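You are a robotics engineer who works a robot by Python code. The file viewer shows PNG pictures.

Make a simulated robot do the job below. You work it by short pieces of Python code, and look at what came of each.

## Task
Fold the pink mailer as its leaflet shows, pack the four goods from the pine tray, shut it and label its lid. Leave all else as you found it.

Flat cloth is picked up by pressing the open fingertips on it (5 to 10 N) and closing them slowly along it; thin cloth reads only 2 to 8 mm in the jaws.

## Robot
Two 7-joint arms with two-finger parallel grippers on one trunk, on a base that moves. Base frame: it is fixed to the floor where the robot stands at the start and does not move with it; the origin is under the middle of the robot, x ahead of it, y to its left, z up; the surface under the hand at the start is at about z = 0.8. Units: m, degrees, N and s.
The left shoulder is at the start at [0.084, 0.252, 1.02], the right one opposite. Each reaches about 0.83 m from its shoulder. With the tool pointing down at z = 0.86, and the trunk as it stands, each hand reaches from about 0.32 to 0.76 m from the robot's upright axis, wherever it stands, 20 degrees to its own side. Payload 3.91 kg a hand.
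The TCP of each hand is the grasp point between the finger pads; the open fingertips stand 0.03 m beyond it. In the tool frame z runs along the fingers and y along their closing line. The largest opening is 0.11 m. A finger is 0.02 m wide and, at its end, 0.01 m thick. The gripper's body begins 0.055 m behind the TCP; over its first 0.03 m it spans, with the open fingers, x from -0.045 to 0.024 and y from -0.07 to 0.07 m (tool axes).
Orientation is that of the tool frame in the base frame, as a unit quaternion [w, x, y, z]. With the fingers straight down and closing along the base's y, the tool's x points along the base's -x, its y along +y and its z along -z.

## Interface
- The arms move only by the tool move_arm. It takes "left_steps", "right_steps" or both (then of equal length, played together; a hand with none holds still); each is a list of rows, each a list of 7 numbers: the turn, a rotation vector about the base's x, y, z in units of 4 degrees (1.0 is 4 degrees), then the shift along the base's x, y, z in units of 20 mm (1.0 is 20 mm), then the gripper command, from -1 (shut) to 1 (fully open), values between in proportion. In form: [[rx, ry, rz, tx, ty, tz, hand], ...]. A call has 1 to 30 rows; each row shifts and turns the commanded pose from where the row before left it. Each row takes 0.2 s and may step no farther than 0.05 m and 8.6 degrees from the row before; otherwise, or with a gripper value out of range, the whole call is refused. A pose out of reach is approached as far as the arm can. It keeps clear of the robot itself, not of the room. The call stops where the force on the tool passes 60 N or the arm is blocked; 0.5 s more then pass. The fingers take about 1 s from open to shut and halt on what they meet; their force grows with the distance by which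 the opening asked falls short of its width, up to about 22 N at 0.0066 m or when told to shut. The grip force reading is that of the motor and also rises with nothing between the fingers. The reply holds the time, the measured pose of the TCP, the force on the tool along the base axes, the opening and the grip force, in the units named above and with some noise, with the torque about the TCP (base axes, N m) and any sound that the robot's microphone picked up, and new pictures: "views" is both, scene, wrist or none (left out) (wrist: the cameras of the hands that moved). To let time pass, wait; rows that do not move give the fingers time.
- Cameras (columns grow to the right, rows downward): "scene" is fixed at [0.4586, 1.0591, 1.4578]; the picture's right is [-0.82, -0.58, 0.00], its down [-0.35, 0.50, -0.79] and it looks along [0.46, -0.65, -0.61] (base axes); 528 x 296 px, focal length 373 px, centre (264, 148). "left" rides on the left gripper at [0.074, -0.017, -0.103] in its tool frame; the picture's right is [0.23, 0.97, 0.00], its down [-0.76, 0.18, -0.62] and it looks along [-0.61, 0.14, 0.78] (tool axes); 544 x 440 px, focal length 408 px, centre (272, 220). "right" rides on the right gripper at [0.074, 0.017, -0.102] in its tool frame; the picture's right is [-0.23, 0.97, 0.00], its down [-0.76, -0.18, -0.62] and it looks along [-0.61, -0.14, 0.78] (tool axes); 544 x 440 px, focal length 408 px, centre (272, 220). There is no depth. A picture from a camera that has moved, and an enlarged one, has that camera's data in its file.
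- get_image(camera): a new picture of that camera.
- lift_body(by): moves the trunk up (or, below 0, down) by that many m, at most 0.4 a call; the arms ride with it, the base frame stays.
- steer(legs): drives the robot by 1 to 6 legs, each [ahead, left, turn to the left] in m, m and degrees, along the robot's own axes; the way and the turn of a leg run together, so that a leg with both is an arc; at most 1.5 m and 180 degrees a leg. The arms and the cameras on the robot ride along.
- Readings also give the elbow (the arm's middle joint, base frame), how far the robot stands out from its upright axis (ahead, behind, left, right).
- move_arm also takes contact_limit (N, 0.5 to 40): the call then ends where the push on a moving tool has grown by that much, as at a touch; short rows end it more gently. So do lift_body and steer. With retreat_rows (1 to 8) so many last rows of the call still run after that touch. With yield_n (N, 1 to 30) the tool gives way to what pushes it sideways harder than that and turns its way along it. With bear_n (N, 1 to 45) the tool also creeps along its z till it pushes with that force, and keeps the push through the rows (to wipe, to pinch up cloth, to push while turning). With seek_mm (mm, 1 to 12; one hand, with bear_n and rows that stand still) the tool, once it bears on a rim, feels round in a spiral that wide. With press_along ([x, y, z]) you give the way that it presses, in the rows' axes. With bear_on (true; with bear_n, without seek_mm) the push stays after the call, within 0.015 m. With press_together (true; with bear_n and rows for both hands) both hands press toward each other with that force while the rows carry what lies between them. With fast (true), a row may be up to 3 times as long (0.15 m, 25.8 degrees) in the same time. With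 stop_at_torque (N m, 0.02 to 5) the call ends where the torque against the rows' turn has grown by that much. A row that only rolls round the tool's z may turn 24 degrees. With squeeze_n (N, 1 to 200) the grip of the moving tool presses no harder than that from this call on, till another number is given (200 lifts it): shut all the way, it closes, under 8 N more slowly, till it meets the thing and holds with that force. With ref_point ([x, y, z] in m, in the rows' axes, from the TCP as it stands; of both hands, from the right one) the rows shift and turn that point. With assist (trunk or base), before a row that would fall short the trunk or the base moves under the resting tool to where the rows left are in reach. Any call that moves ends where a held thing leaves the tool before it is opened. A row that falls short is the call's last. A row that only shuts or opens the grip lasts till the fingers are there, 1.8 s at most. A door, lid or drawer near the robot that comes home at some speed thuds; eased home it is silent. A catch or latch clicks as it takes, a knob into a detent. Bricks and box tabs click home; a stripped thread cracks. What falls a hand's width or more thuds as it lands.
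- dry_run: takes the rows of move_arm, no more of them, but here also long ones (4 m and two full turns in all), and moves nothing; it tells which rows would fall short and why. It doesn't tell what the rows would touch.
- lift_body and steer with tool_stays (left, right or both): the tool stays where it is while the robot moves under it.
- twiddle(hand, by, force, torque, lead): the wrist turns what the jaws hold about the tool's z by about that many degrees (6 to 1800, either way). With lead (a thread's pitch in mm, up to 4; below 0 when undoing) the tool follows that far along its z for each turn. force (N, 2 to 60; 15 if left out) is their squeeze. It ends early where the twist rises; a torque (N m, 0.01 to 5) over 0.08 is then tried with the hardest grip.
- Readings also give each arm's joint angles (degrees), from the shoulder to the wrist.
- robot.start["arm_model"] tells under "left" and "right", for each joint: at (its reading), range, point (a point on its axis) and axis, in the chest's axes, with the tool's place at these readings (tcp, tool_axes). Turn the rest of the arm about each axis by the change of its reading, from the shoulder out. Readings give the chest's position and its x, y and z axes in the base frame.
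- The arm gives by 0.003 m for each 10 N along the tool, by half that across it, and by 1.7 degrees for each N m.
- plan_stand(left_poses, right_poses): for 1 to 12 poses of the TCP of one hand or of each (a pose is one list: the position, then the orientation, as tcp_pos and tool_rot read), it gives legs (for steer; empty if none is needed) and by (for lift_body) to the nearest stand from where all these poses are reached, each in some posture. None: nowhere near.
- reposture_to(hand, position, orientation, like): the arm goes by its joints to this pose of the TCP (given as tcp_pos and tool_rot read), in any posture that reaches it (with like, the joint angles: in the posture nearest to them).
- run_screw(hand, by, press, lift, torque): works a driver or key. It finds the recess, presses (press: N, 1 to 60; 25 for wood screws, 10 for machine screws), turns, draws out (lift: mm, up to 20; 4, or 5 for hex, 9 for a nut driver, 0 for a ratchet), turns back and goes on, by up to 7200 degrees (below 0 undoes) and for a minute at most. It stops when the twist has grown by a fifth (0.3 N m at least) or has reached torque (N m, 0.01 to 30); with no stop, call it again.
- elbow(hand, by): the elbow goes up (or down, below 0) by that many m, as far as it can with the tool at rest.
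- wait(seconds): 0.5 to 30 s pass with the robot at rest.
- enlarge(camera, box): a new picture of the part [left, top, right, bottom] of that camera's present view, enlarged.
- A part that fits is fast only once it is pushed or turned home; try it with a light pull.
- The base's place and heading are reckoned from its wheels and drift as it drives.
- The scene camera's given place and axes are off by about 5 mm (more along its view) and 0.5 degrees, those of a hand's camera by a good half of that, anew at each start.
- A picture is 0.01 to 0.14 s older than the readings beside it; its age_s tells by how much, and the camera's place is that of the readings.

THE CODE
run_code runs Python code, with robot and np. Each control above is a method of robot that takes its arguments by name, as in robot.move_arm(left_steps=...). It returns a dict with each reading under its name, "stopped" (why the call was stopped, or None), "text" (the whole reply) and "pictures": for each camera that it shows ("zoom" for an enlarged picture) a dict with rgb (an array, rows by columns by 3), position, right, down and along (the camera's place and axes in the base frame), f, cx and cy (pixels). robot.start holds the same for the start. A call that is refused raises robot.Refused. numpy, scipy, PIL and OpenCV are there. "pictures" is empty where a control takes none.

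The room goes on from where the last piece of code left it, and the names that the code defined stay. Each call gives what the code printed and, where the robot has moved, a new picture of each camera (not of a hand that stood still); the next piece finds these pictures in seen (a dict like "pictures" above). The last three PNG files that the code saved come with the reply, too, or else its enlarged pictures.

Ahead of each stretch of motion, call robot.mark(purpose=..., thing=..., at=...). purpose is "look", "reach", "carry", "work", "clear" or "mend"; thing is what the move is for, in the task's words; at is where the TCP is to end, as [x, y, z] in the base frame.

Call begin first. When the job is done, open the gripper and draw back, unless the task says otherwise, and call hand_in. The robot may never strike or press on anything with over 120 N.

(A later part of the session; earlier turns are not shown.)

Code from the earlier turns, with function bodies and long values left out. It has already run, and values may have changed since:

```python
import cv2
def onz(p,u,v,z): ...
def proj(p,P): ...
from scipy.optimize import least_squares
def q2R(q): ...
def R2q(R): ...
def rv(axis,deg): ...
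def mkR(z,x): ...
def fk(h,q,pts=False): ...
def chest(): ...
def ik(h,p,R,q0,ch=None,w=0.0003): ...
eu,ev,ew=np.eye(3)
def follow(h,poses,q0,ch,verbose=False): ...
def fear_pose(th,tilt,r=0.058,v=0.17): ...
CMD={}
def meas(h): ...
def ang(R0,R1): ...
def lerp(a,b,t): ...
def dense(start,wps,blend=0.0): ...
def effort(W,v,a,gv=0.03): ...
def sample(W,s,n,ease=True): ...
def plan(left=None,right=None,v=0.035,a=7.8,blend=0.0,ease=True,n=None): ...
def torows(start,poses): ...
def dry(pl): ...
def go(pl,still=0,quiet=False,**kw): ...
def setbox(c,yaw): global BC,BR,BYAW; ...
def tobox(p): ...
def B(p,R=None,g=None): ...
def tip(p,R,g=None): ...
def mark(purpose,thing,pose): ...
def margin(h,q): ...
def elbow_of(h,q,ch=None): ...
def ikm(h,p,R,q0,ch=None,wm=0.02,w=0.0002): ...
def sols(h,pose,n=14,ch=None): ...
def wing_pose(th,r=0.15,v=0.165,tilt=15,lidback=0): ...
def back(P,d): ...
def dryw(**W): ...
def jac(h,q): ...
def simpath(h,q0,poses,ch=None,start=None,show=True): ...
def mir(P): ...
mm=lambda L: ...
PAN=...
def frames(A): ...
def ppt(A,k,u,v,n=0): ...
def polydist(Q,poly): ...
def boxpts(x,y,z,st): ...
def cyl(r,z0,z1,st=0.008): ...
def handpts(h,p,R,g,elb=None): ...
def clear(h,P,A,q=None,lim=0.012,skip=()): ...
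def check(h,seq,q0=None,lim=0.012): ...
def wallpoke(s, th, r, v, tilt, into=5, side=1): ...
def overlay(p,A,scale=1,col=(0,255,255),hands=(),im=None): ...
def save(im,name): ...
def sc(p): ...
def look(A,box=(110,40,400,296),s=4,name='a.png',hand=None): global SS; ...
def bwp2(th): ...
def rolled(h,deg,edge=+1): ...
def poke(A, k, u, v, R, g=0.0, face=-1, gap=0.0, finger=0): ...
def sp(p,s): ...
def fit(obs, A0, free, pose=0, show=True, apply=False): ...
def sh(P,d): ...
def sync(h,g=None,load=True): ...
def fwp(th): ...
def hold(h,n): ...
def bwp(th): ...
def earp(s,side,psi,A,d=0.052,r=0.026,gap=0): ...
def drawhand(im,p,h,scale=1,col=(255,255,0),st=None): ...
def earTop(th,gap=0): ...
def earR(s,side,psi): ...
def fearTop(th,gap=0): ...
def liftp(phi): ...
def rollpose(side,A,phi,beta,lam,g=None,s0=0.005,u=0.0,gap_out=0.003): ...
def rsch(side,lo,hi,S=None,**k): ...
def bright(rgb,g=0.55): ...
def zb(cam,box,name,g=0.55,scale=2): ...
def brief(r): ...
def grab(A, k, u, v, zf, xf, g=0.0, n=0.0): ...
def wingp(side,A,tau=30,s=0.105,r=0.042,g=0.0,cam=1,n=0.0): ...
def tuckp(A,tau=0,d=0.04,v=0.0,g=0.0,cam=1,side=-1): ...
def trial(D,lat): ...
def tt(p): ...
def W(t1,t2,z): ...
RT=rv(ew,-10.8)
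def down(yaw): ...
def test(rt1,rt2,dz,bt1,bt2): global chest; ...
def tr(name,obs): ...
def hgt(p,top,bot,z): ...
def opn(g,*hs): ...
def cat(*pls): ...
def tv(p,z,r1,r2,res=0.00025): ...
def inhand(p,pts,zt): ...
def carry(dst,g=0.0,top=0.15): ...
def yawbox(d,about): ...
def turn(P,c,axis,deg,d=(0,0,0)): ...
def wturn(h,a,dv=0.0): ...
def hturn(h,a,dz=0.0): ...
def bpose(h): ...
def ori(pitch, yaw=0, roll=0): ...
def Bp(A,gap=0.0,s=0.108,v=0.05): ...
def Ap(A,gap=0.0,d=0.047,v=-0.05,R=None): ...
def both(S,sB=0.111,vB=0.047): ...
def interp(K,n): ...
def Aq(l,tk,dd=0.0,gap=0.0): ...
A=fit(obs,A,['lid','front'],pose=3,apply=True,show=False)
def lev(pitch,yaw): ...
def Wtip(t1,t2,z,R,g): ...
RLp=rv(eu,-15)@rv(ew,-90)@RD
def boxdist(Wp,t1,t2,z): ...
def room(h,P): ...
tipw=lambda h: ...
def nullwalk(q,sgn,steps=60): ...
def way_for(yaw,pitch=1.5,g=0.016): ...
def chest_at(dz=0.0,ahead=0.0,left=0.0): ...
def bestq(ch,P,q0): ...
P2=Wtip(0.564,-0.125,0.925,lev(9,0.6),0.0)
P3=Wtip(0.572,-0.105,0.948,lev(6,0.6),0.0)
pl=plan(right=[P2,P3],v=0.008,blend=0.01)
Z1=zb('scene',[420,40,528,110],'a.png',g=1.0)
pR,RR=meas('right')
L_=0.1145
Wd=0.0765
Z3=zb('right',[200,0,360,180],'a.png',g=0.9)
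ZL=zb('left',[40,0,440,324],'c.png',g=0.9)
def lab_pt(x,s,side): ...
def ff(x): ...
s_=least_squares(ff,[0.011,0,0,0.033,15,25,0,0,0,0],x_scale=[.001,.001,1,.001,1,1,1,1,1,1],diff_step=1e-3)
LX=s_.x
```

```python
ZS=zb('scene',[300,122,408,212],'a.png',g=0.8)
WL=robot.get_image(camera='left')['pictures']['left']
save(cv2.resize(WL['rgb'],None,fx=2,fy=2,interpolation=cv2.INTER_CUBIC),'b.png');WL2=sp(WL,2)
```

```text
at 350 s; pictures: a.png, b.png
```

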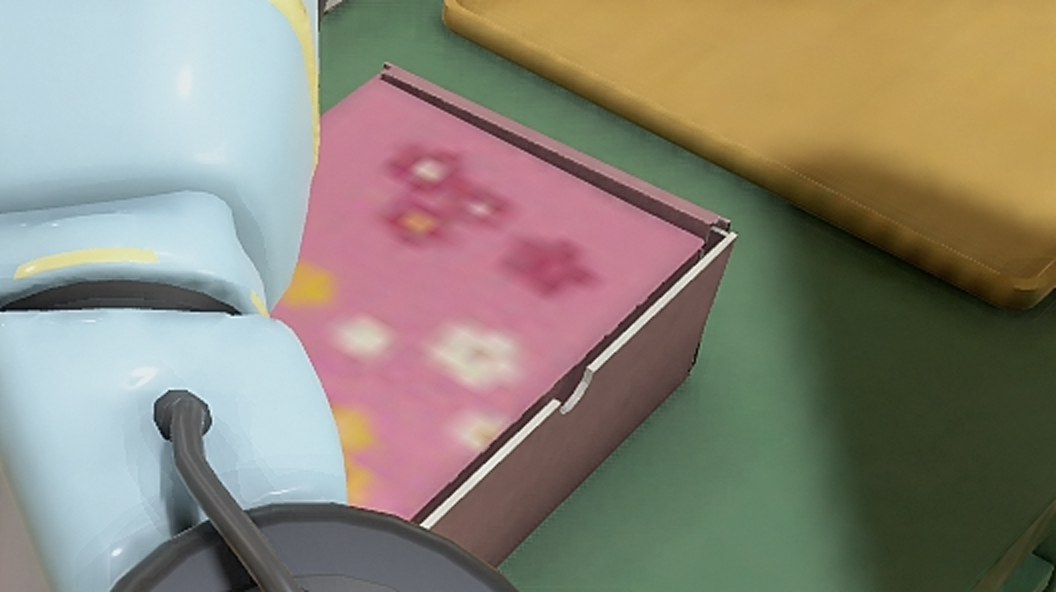

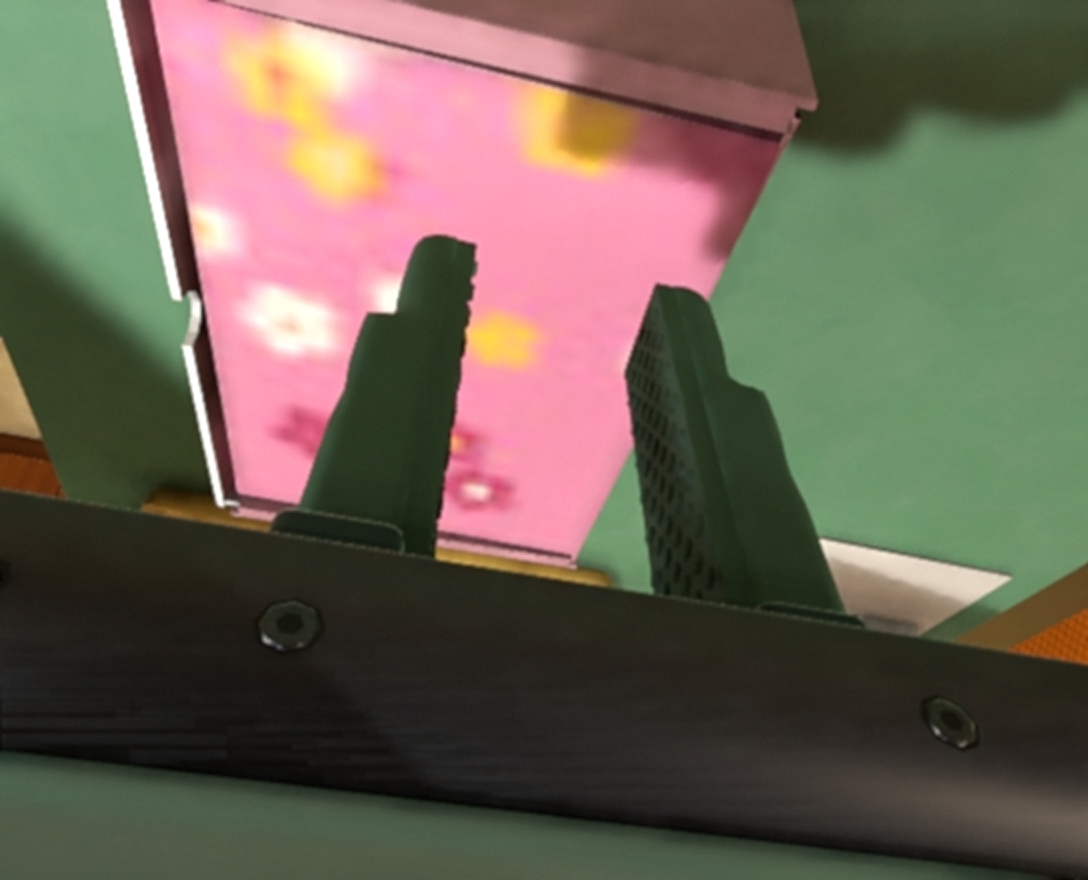

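```python
for k in ('lid','back','front','sideL','sideR'):
    print(k,PAN[k][:3],np.array(PAN[k][3]).round(4).tolist())
print(list(PAN),A)
def ob(p,x,y,w): return (tobox(onz(p,x,y,BC[2]+w))*1000).round(1)
print('wrist')
for nm,x,y,w in (('lid BL',950,195,.079),('lid BR',668,760,.079),('lid FR',215,672,.074),('lid F',100,0,.074),('front R',190,685,.079),('notch a',130,405,.079),('notch b',143,470,.079),('front far',42,0,.079),('sideL back',1000,145,.079),('lid L',190,3,.079)):
    print(nm,ob(ZL,x,y,w))
print('scene')
for nm,x,y,w in (('lid BR',380,77,.079),('lid FR',703,238,.074),('front R',737,235,.079),('notch a',560,402,.079),('notch b',592,368,.079),('front far',428,527,.079),('sideR back',387,63,.079),('base FR',692,372,0.0)):
    print(nm,ob(ZS,x,y,w))
pL,RL=meas('left')
print('finger pred',[proj(ZL,pL+RL@np.array([x,y*0.0151,0.03])).round(0) for x,y in ((0.01,-1),(0.01,1),(-0.01,1))],'seen',(538,332),(783,387),(742,510))
```

```text
lid ('back', (0.1525, 0), array([-0., -1., -0.])) [[0.1525, -0.1075], [0.3015, -0.1075], [0.3015, 0.1075], [0.1525, 0.1075]]
back ('base', (0.0765, 0), array([-0., -1., -0.])) [[0.0765, -0.115], [0.1525, -0.115], [0.1525, 0.115], [0.0765, 0.115]]
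front ('base', (-0.0765, 0), array([0., 1., 0.])) [[-0.0765, -0.115], [-0.1535, -0.115], [-0.1535, 0.115], [-0.0765, 0.115]]
sideL ('base', (0, 0.1185), array([1., 0., 0.])) [[-0.0775, 0.1185], [0.0775, 0.1185], [0.0775, 0.1955], [-0.0775, 0.1955]]
sideR ('base', (0, -0.1185), array([-1., -0., -0.])) [[-0.0775, -0.1185], [0.0775, -0.1185], [0.0775, -0.1955], [-0.0775, -0.1955]]
['base', 'front', 'back', 'lid', 'tuck', 'bearL', 'fearL', 'wingL', 'sideL', 'spineL', 'innerL', 'bearR', 'fearR', 'wingR', 'sideR', 'spineR', 'innerR'] {'back': 92.0, 'front': 88.5, 'fearR': 90.0, 'fearL': 90.0, 'sideL': 90.0, 'lid': 89.5, 'bearL': 90.0, 'bearR': 90.0, 'wingL': 89.0, 'wingR': 89.0, 'sideR': 90.0, 'spineR': 90.0, 'innerR': 90.0, 'spineL': 90.0, 'innerL': 90.0, 'tuck': 89}
wrist
lid BL [ 77.7 112.5  79. ]
lid BR [  82.6 -108.6   79. ]
lid FR [ -67.8 -109.    74. ]
lid F [-71.3 106.4  74. ]
front R [ -74.3 -111.1   79. ]
notch a [-76.7  14.3  79. ]
notch b [-76.5  -8.2  79. ]
front far [-78.7 106.9  79. ]
sideL back [ 81.6 123.5  79. ]
lid L [-54.7 112.7  79. ]
scene
lid BR [ 73.8 -97.2  79. ]
lid FR [ -71.3 -101.5   74. ]
front R [ -82.  -105.7   79. ]
notch a [-83.9  18.2  79. ]
notch b [-82.5  -4.4  79. ]
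front far [-85.2  98.8  79. ]
sideR back [  77.6 -107.2   79. ]
base FR [ -74.9 -114.3    0. ]
finger pred [array([537., 334.]), array([763., 382.]), array([721., 505.])] seen (538, 332) (783, 387) (742, 510)
at 350 s; pictures: none, as the robot has not moved
```

```python
setbox(BC+BR@np.array([0.003,0.0025,0]),BYAW+0.8)
Hv=tip((-0.033,-0.0208,0.130),lev(8,0.3),0.0)
way=[Wtip(0.60,-0.02,0.952,lev(6,0.6),0),Wtip(0.632,0.1,0.952,lev(7,0),0),Wtip(0.64,0.22,0.952,lev(8,-2),0),Wtip(0.625,0.36,0.95,lev(8,-4),0),tip((-0.03,-0.06,0.142),lev(8,0.3),0.0),Hv]
print([tt(w[0]+0.03*w[1][:,2]).round(3) for w in way])
pl=plan(right=way,v=0.03,blend=0.04)
dry(pl)
dryw(right=way+[tip((-0.0325,-0.0208,0.116),lev(8,0.3),0),tip((-0.0383,-0.0208,0.096),lev(15,0.3),0),tip((-0.065,-0.0208,0.103),lev(15,0.3),0),tip((-0.10,-0.06,0.13),lev(20,0.3),0)])
```

```text
[array([ 0.6  , -0.02 ,  0.952]), array([0.632, 0.1  , 0.952]), array([0.64 , 0.22 , 0.952]), array([0.625, 0.36 , 0.95 ]), array([0.608, 0.468, 0.943]), array([0.603, 0.507, 0.931])]
dry 23 rows (every 1): every row is in reach
every row is in reach
at 350 s; pictures: scene
```

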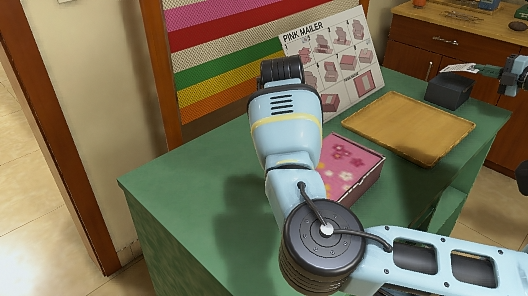

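```python
mark('carry','label',Hv)
r=go(pl)
print(bpose('right'))
ZS=zb('scene',[290,112,410,212],'a.png',g=0.8)
ZL=zb('left',[40,0,440,324],'b.png',g=1.0)
ZR=zb('right',[120,0,544,343],'c.png',g=0.9)
```

```text
t=355.3 stopped=None
 l p=[0.023  0.114  0.1789] F=[ 0.7 -0.3 -0.6] T=[-0.01  0.01 -0.02] open=0.0302 grip=0.0 q=[128, 41, -78, 84, 103, -95, -42]
 r p=[-0.062  -0.0212  0.1325] F=[ 0.2 -0.4 -0.4] T=[ 0.   -0.02  0.  ] open=0.0005 grip=21.4 q=[118, 0, -102, 112, 3, -109, 13]
  err right [ 0.7 -0.3 -1.7] 0.2
(array([-0.0323, -0.0209,  0.1283]), array([[ 0.0084, -0.1391,  0.9902],
       [-1.    ,  0.0009,  0.0086],
       [-0.0021, -0.9903, -0.1391]]))
at 355 s; pictures: scene, right, a.png, b.png, c.png
```

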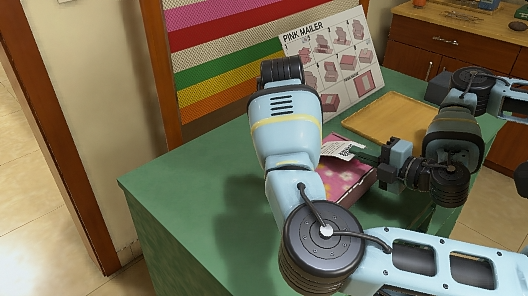

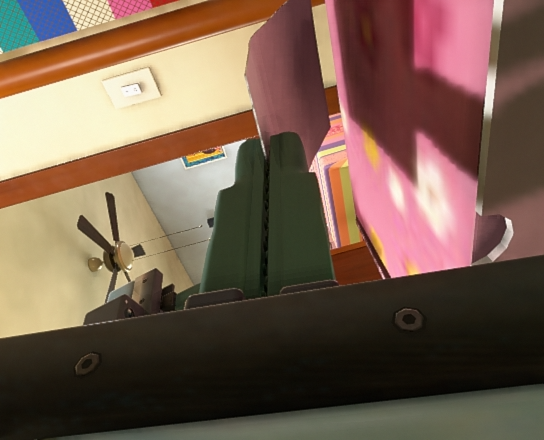

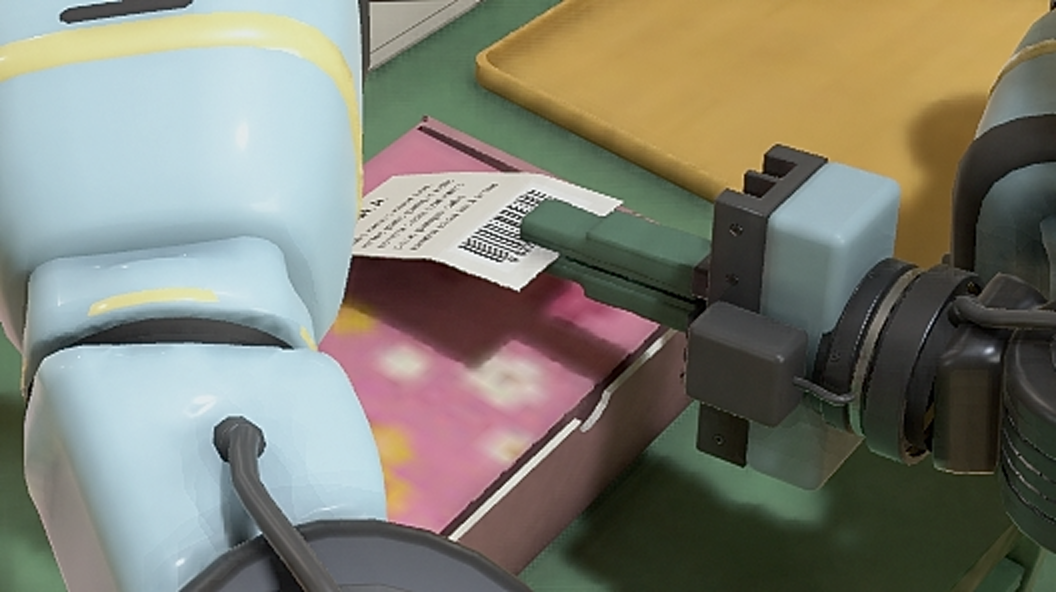

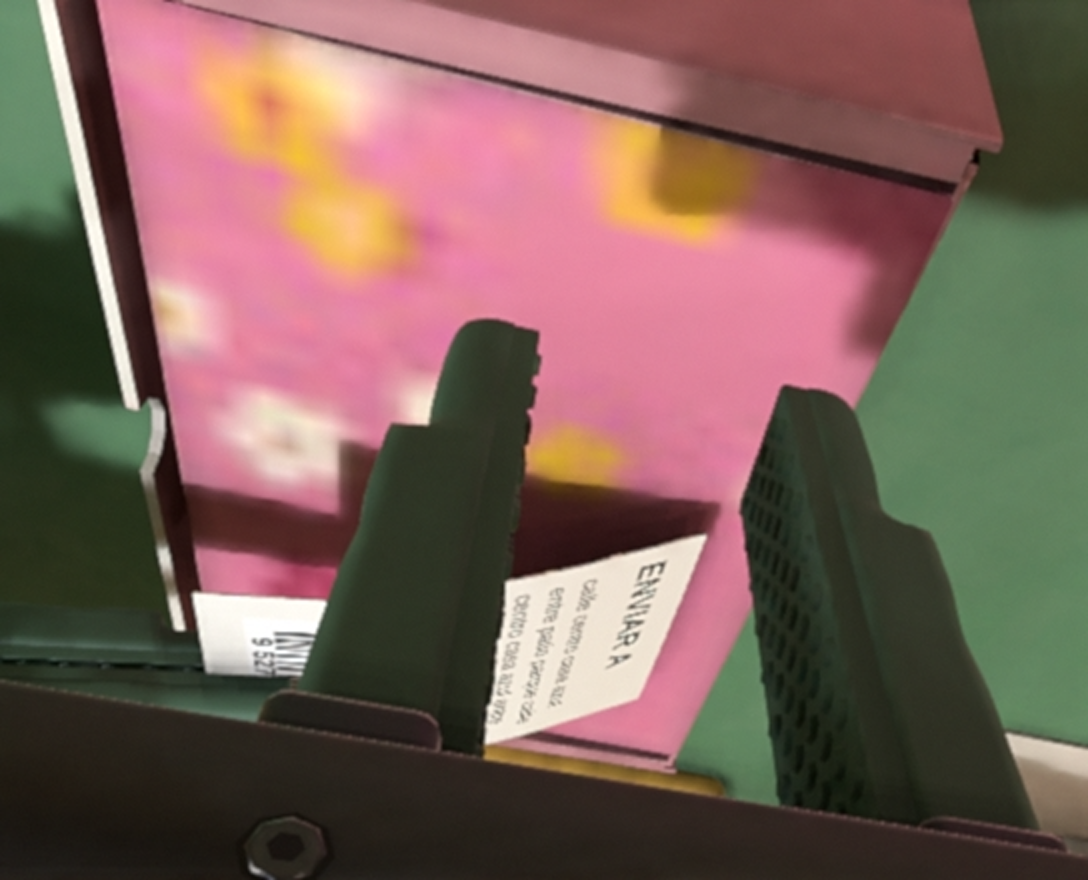

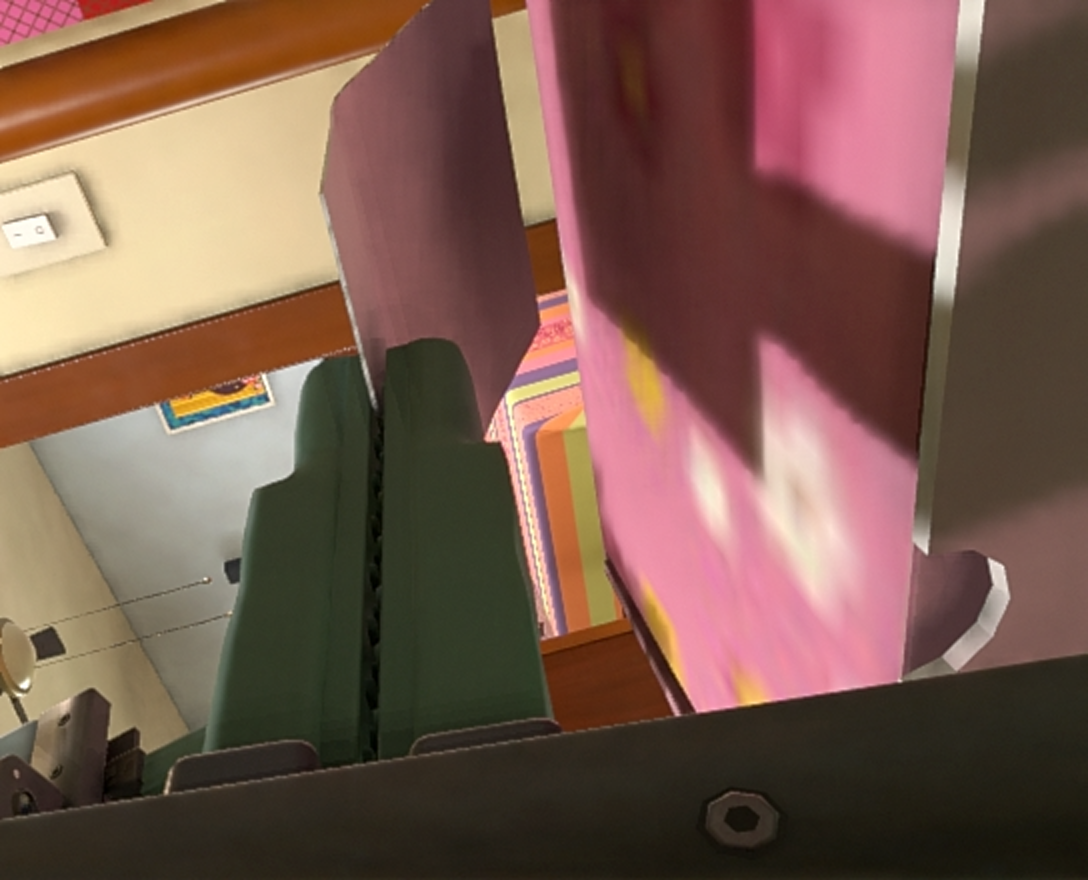

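```python
pR,RR=meas('right')
for nm,s,side,pics in (('farL',L_,-1,((ZL,(706,535)),)),('farR',L_,1,((ZL,(638,700)),(ZS,(392,177)))),('nearL',0,-1,((ZL,(193,593)),(ZS,(519,291)))),('nearR',0,1,((ZS,(621,202)),))):
    q=tobox(pR+RR@lab_pt(LX,s,side));print(nm,(q*1000).round(1),[(('L' if p is ZL else 'S'),ob(p,*xy,q[2])) for p,xy in pics])
print('lid, wrist',[ob(ZL,x,y,w) for x,y,w in ((950,195,.079),(668,760,.079),(100,0,.074),(178,470,.074),(190,3,.079))])
print('lid, scene',[ob(ZS,x,y,w) for x,y,w in ((420,130,.079),(580,420,.079),(608,389,.079))])
```

```text
farL [57.2 18.4 91.2] [('L', array([56.3, 19.1, 91.2]))]
farR [ 57.4 -58.1  91.1] [('L', array([ 57. , -58.3,  91.1])), ('S', array([ 48.4, -48.3,  91.1]))]
nearL [-48.7  18.  130.7] [('L', array([-49.7,  18.4, 130.7])), ('S', array([-55.8,  24.6, 130.7]))]
nearR [-48.5 -58.5 130.6] [('S', array([-55. , -49.5, 130.6]))]
lid, wrist [array([ 77.1, 109. ,  79. ]), array([  78.6, -112.6,   79. ]), array([-72.4, 105.3,  74. ]), array([-72.8, -13.1,  74. ]), array([-55.7, 111.2,  79. ])]
lid, scene [array([  68.3, -100.2,   79. ]), array([-86.2,  16.5,  79. ]), array([-84.8,  -6.2,  79. ])]
at 355 s; pictures: none, as the robot has not moved
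```

```python
print(RLp.round(3))
def RLt(t): return rv(eu,15-t)@RLp
print(RLt(0).round(3))
VL=-0.022;gL=0.0186
for t in (0,5,10):
    seq=[tip((0.034,0.04,0.125),RLt((t+15)/2),gL)]+[tip((u,v,0.076),RLt(t),gL) for u,v in ((0.038,VL),(0,VL),(-0.037,VL),(-0.029,VL-0.026),(0.03,VL-0.026),(0.03,VL+0.026),(-0.029,VL+0.026))]+[tip((0,0.08,0.2),RLt(15),gL)]
    print(t);dryw(left=seq)
    if t==0: check('left',[(s,A) for s in seq],lim=0.0)
check('right',[(tip((-0.031,-0.0228,0.1175),lev(8,0.3),0),A),(tip((-0.0368,-0.0228,0.096),lev(15,0.3),0.008),A),(tip((-0.065,-0.0228,0.103),lev(15,0.3),0.008),A)],lim=0.02)
```

```text
[[-0.     1.     0.   ]
 [ 0.966  0.    -0.259]
 [-0.259 -0.    -0.966]]
[[-0.  1.  0.]
 [ 1.  0.  0.]
 [-0. -0. -1.]]
0
every row is in reach
[0.034 0.044 0.155] [129, 29, -82, 79, 98, -95, -36]  
[ 0.038 -0.022  0.106] [127, 16, -88, 72, 92, -94, -32]  f+/lid -1, f-/lid -1
[-0.    -0.022  0.106] [127, 20, -87, 83, 93, -94, -24]  f+/lid -1, f-/lid -1
[-0.037 -0.022  0.106] [127, 23, -87, 93, 94, -94, -18]  f+/lid -1
[-0.029 -0.048  0.106] [127, 19, -87, 88, 94, -94, -18]  f+/lid -1, f-/lid -0
[ 0.03  -0.048  0.106] [127, 13, -88, 71, 93, -94, -30]  f+/lid -1, f-/lid -1
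[0.03  0.004 0.106] [127, 21, -88, 77, 93, -95, -31]  f+/lid -1, f-/lid -1
[-0.029  0.004  0.106] [127, 27, -87, 94, 94, -95, -20]  f+/lid -1, f-/lid -0
[0.    0.088 0.229] [133, 39, -76, 86, 106, -98, -35]  
5
every row is in reach
10
every row is in reach
[-0.061 -0.023  0.122] [118, 0, -103, 111, 2, -108, 14]  
[-0.066 -0.023  0.104] [115, 0, -101, 112, 7, -107, 13]  f+/front 6, f+/lid 6, f+/tuck 10
[-0.094 -0.023  0.111] [115, -1, -101, 116, 7, -113, 13]  f+/front 12, f+/lid 14, f+/tuck 16
at 355 s; pictures: scene
```

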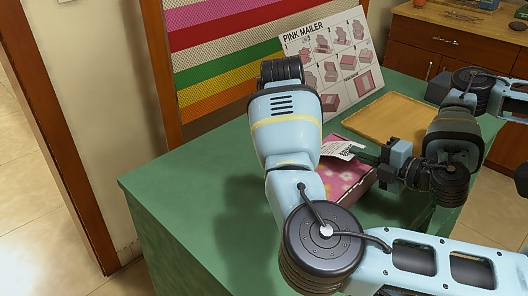

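```python
R1=tip((-0.0315,-0.0226,0.1180),lev(8,0.0),0);R2=tip((-0.0372,-0.0226,0.0975),lev(15,0.0),0)
L1=tip((0.036,0.012,0.125),RLt(4),gL);L2=tip((0.038,VL,0.094),RLt(0),gL)
robot.mark(purpose='carry',thing='label',at=[float(x) for x in np.round(R2[0],3)])
pl=plan(left=[L1,L2],right=[R1,R2],blend=0.015,n=11)
dry(pl)
r=go(pl)
print(bpose('right')[0],bpose('left')[0])
ZS=zb('scene',[290,112,410,212],'a.png',g=0.8)
ZL=zb('left',[0,0,544,440],'b.png',g=1.0)
ZR=zb('right',[120,0,544,343],'c.png',g=0.9)
```

```text
dry 11 rows (every 1): every row is in reach
t=357.9 stopped=None
 l p=[ 0.0377 -0.0242  0.1232] F=[ 0.4  0.1 -0.1] T=[-0.    0.02  0.05] open=0.0180 grip=0.0 q=[128, 16, -87, 71, 93, -96, -32]
 r p=[-0.0647 -0.0236  0.1057] F=[-0.3 -0.3 -0.5] T=[ 0.03  0.01 -0.01] open=0.0005 grip=21.8 q=[115, 0, -101, 111, 7, -107, 13]
  err left [-0.6 -2.1 -0.8] 0.3
  err right [ 1.4 -1.2  0.4] 0.4
[-0.0357 -0.0235  0.0979] [ 0.0375 -0.0242  0.0932]
at 358 s; pictures: scene, right, left, a.png, b.png, c.png
```

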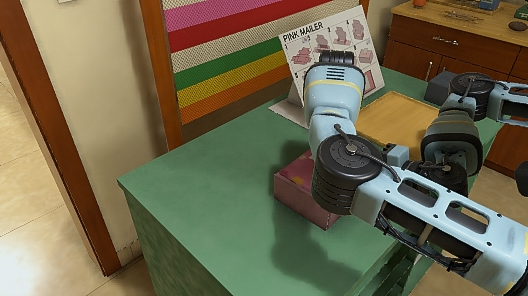

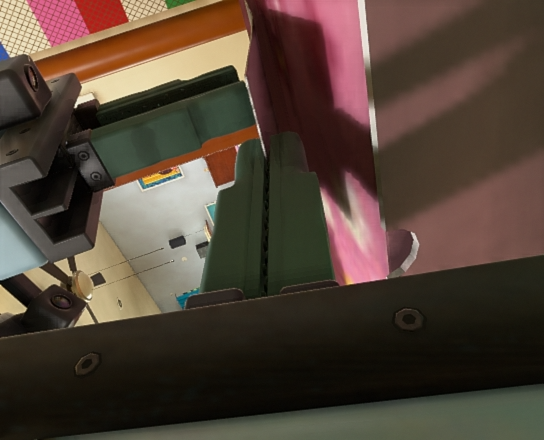

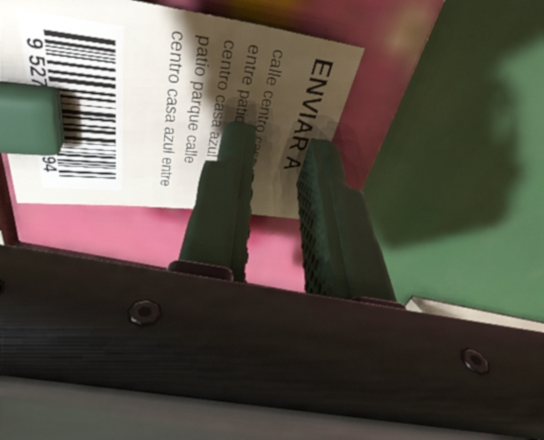

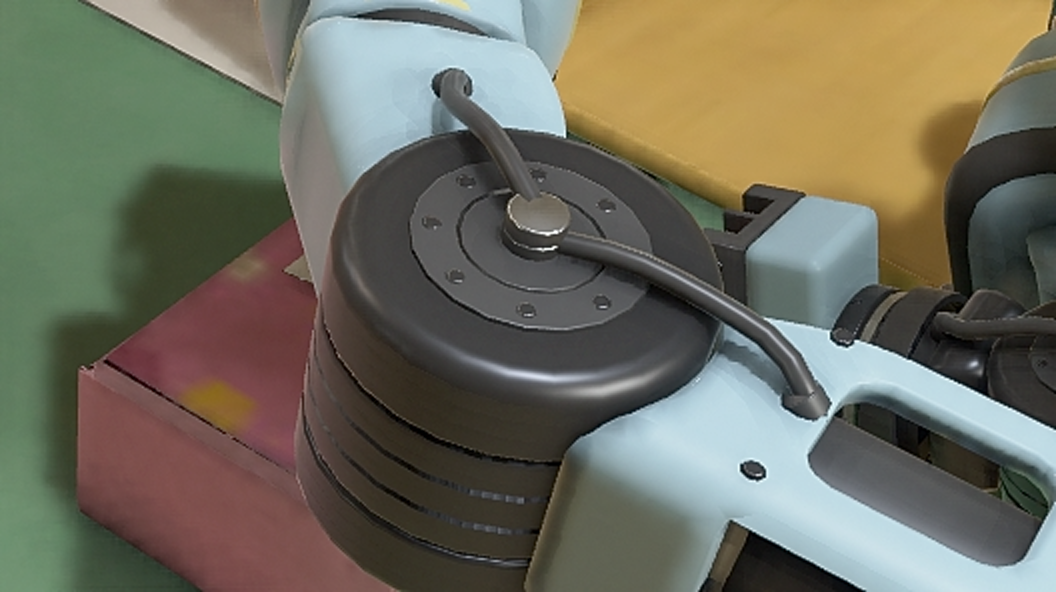

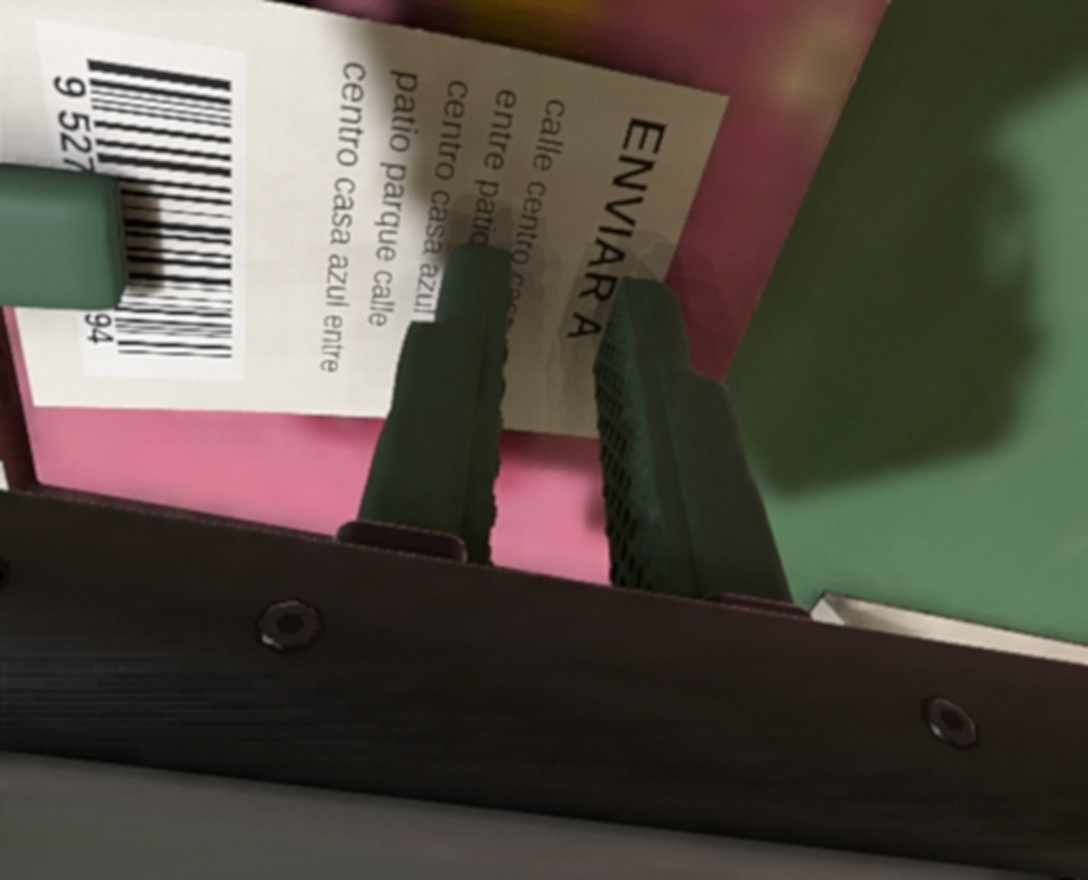

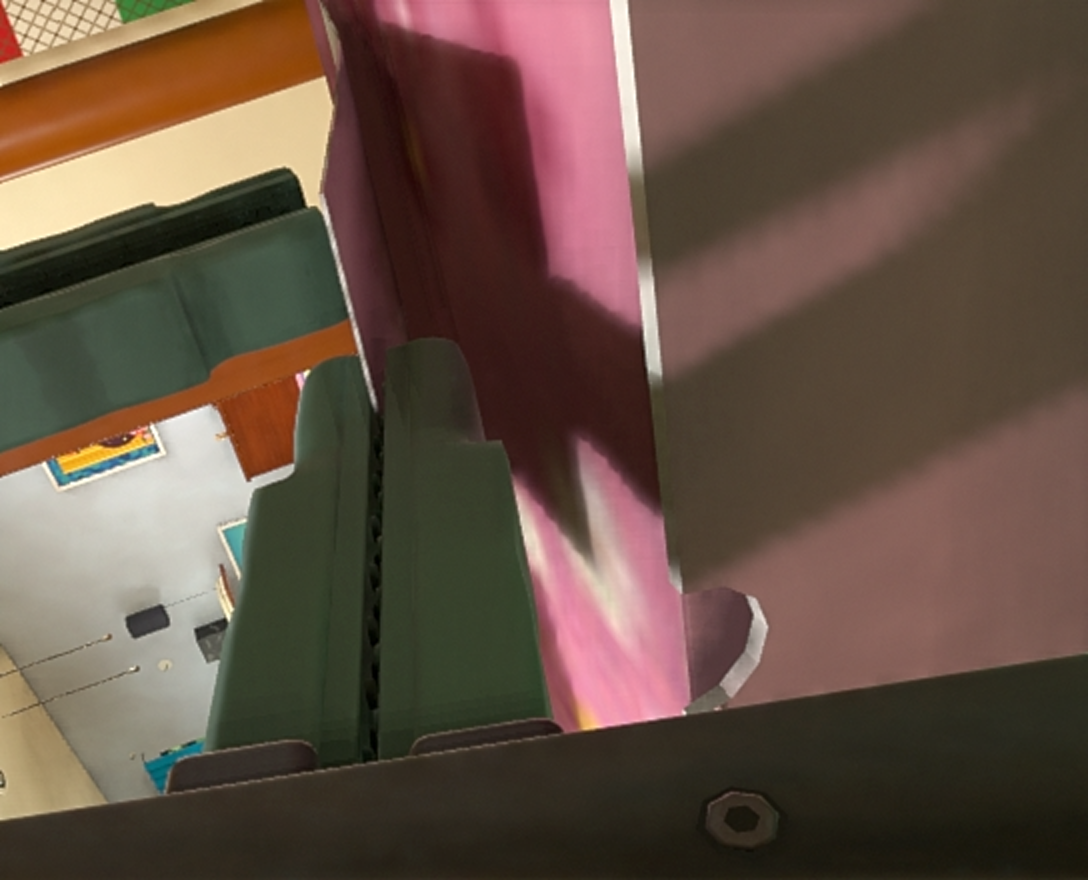

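```python
print('label far edge',ob(ZL,729,96,.079),ob(ZL,668,282,.079))
print('label left edge',ob(ZL,729,96,.079),ob(ZL,500,45,.079))
print('label right edge',ob(ZL,598,437,.079),ob(ZL,503,428,.079))
print('lid back edge',ob(ZL,889,2,.079),ob(ZL,728,378,.079))
print('scene: label corner',ob(ZS,284,270,.079),'lid BL',ob(ZS,102,360,.079),'lid back',ob(ZS,292,220,.079),'lid left',ob(ZS,294,470,.077))
```

```text
label far edge [60.7 17.8 79. ] [ 61.7 -18.4  79. ]
label left edge [60.7 17.8 79. ] [20.6 17.  79. ]
label right edge [ 58.4 -59.6  79. ] [ 36.6 -61.9  79. ]
lid back edge [80.7 37.3 79. ] [ 81.6 -37.5  79. ]
scene: label corner [52.1 21.1 79. ] lid BL [ 70.3 114.8  79. ] lid back [70.2 -8.2 79. ] lid left [-21.6 110.8  77. ]
at 358 s; pictures: none, as the robot has not moved
```

```python
Lp=tip((0.0385,VL+0.001,0.072),RLt(0),gL)
mark('work','label',tip((0.0385,VL,0.078),RLt(0),gL))
pl=cat({'left':[tip((0.0385,VL+0.001,w),RLt(0),gL) for w in (0.089,0.085,0.082,0.080,0.0785,0.077,0.0755,0.074,0.0725)]})
r=go(pl,contact_limit=6)
print(bpose('left')[0], r.get('heard'))
ZL=zb('left',[0,0,544,440],'b.png',g=1.0)
ZR=zb('right',[120,0,544,343],'c.png',g=0.9)
```

```text
t=360.2 stopped=stopped in row 9 (left hand): the force on the tool changed by as much as was asked; the commanded pose now lies on the row's line, as far along as the tool got
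 l p=[ 0.0376 -0.0216  0.1081] F=[0.3 0.5 0.6] T=[ 0.03 -0.04 -0.01] open=0.0180 grip=0.0 q=[126, 16, -87, 72, 92, -95, -32]
 r p=[-0.0641 -0.0238  0.1055] F=[ 0.4 -1.  -1.6] T=[-0.01 -0.01  0.01] open=0.0005 grip=21.7 q=[115, 0, -101, 111, 7, -107, 13]
  err left [-1.  -0.4  5.6] 0.3
[ 0.0376 -0.0215  0.0781] None
at 360 s; pictures: scene, left, b.png, c.png
```

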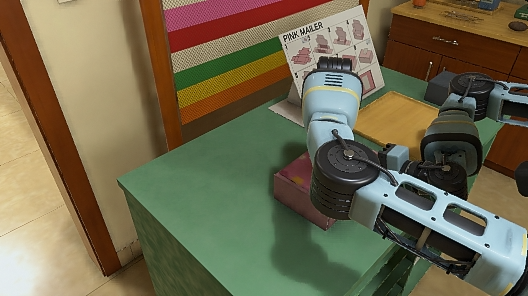

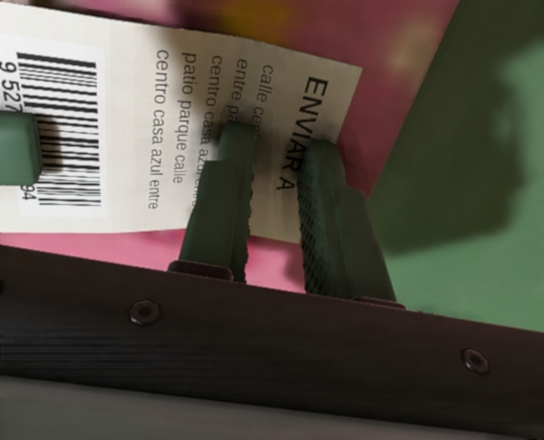

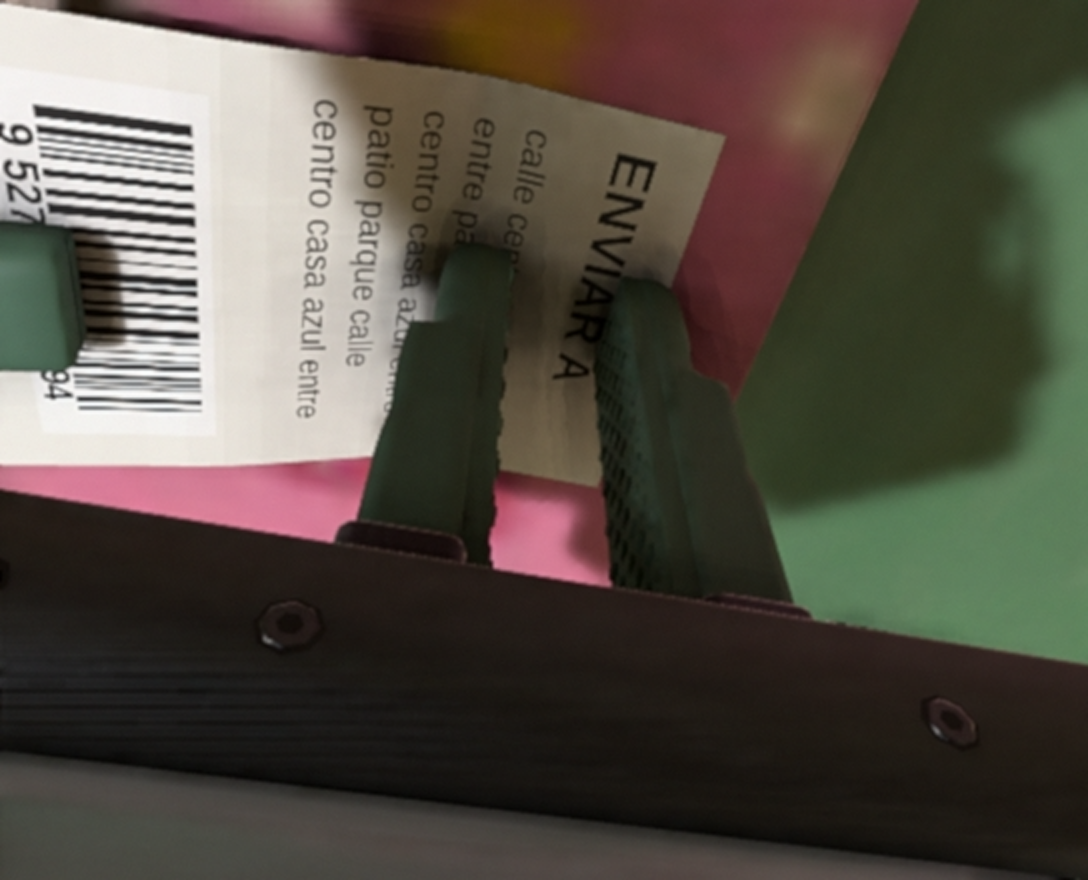

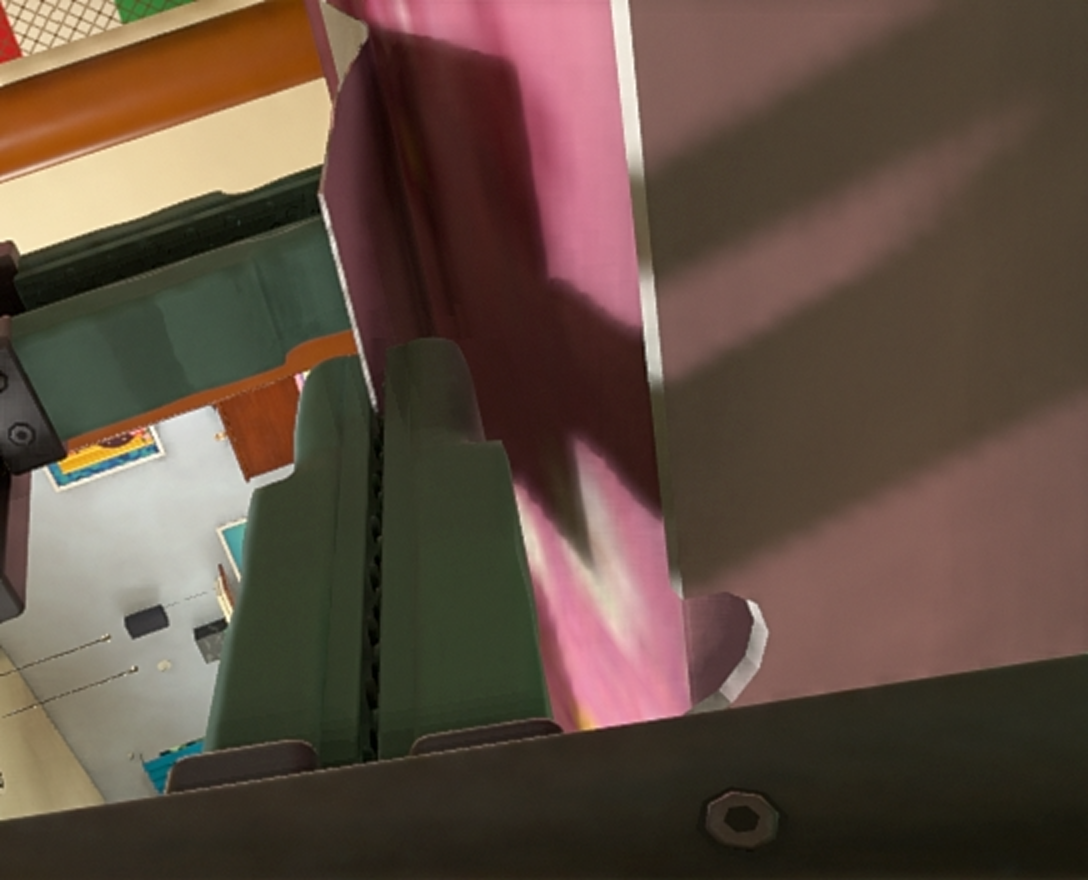

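```python
gR=0.008
c0=bpose('right')[0];Rr=lev(15,0)
out=np.array([-0.0372,-0.0226,0.0975])
wayR=[tip(out-0.03*Rr[:,2],Rr,gR),tip((-0.094,-0.0226,0.100),lev(18,0),gR),tip((-0.097,-0.0226,0.070),lev(22,0),0.002),tip((-0.086,-0.0226,0.052),lev(22,0),0.002)]
dryw(right=wayR+[tip((-0.079,-0.0226,0.052),lev(22,0),0.002)])
check('right',[(s,A) for s in dense(CMD['right'],wayR,0.008)[::max(1,len(dense(CMD['right'],wayR,0.008))//10)]],lim=0.012)
print([ (j['range']) for j in robot.start['arm_model']['right']['joints']] if 'joints' in robot.start['arm_model']['right'] else robot.start['arm_model']['right'].keys())
```

```text
every row is in reach
[-0.066 -0.023  0.105] [115, 0, -101, 111, 7, -107, 13]  f+/front 12, f+/lid 12
[-0.09  -0.023  0.112] [115, -1, -101, 115, 7, -112, 13]  
[-0.095 -0.023  0.112] [115, -1, -100, 116, 8, -113, 13]  
[-0.1   -0.023  0.112] [115, -2, -100, 116, 8, -114, 13]  f+/front 11
[-0.115 -0.023  0.11 ] [121, -4, -104, 118, 16, -114, 21]  
[-0.119 -0.023  0.109] [121, -4, -104, 118, 18, -115, 22]  
[-0.122 -0.023  0.106] [121, -4, -104, 119, 18, -115, 23]  
[-0.123 -0.023  0.101] [121, -4, -104, 119, 18, -115, 23]  
[-0.124 -0.023  0.087] [119, -4, -105, 118, 19, -114, 23]  
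[-0.124 -0.023  0.082] [119, -4, -105, 118, 19, -113, 23]  f-/front 12
[-0.122 -0.023  0.077] [118, -4, -106, 117, 18, -113, 23]  f-/front 10
[-0.114 -0.023  0.063] [117, -4, -107, 115, 17, -111, 24]  f+/front 7, f+/tuck 10, f-/front 2, f-/lid 12, f-/tuck 5
dict_keys(['at', 'range', 'point', 'axis', 'slides', 'tcp', 'tool_axes'])
at 360 s; pictures: scene
```

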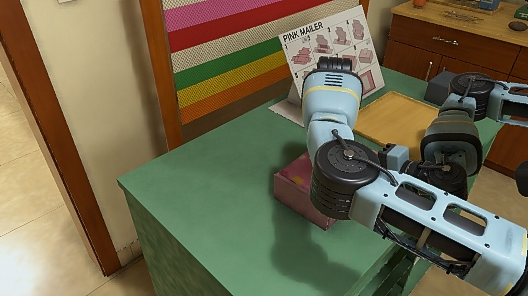

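```python
mark('clear','label',wayR[0])
Lh=(CMD['left'][0]+np.array([0,0,-0.0022]),CMD['left'][1],gL)
Ro=(CMD['right'][0],CMD['right'][1],gR)
r=go({'left':[Lh,Lh],'right':[Ro,Ro]})
if not r['stopped']:
    r=go(plan(right=[wayR[0]],v=0.007),contact_limit=4)
print(bpose('left')[0],bpose('right')[0])
ZL=zb('left',[0,0,544,440],'b.png',g=1.0)
ZR=zb('right',[120,0,544,343],'c.png',g=0.9)
```

```text
t=360.7 stopped=None
 l p=[ 0.0376 -0.0217  0.1079] F=[-0.2  0.4  3.9] T=[ 0.03 -0.07  0.  ] open=0.0180 grip=0.2 q=[126, 16, -87, 72, 92, -95, -32]
 r p=[-0.065  -0.0224  0.105 ] F=[0.4 0.2 0. ] T=[-0.02 -0.    0.02] open=0.0082 grip=0.1 q=[115, 0, -101, 111, 7, -107, 13]
  err left [ 0.  -0.1  2. ] 0.1
  err right [ 1.2  0.  -0.3] 0.3
t=362.5 stopped=None
 l p=[ 0.0375 -0.0217  0.1079] F=[-0.3  0.9  3.6] T=[ 0.02 -0.05  0.  ] open=0.0180 grip=0.0 q=[126, 16, -87, 72, 92, -95, -32]
 r p=[-0.0929 -0.0227  0.1138] F=[-0.2 -0.  -0.5] T=[ 0.03 -0.01  0.  ] open=0.0082 grip=0.1 q=[115, -1, -100, 116, 7, -112, 13]
  err right [ 2.2 -0.4  0.8] 0.2
[ 0.0375 -0.0216  0.0779] [-0.064  -0.0226  0.106 ]
at 362 s; pictures: scene, right, b.png, c.png
```

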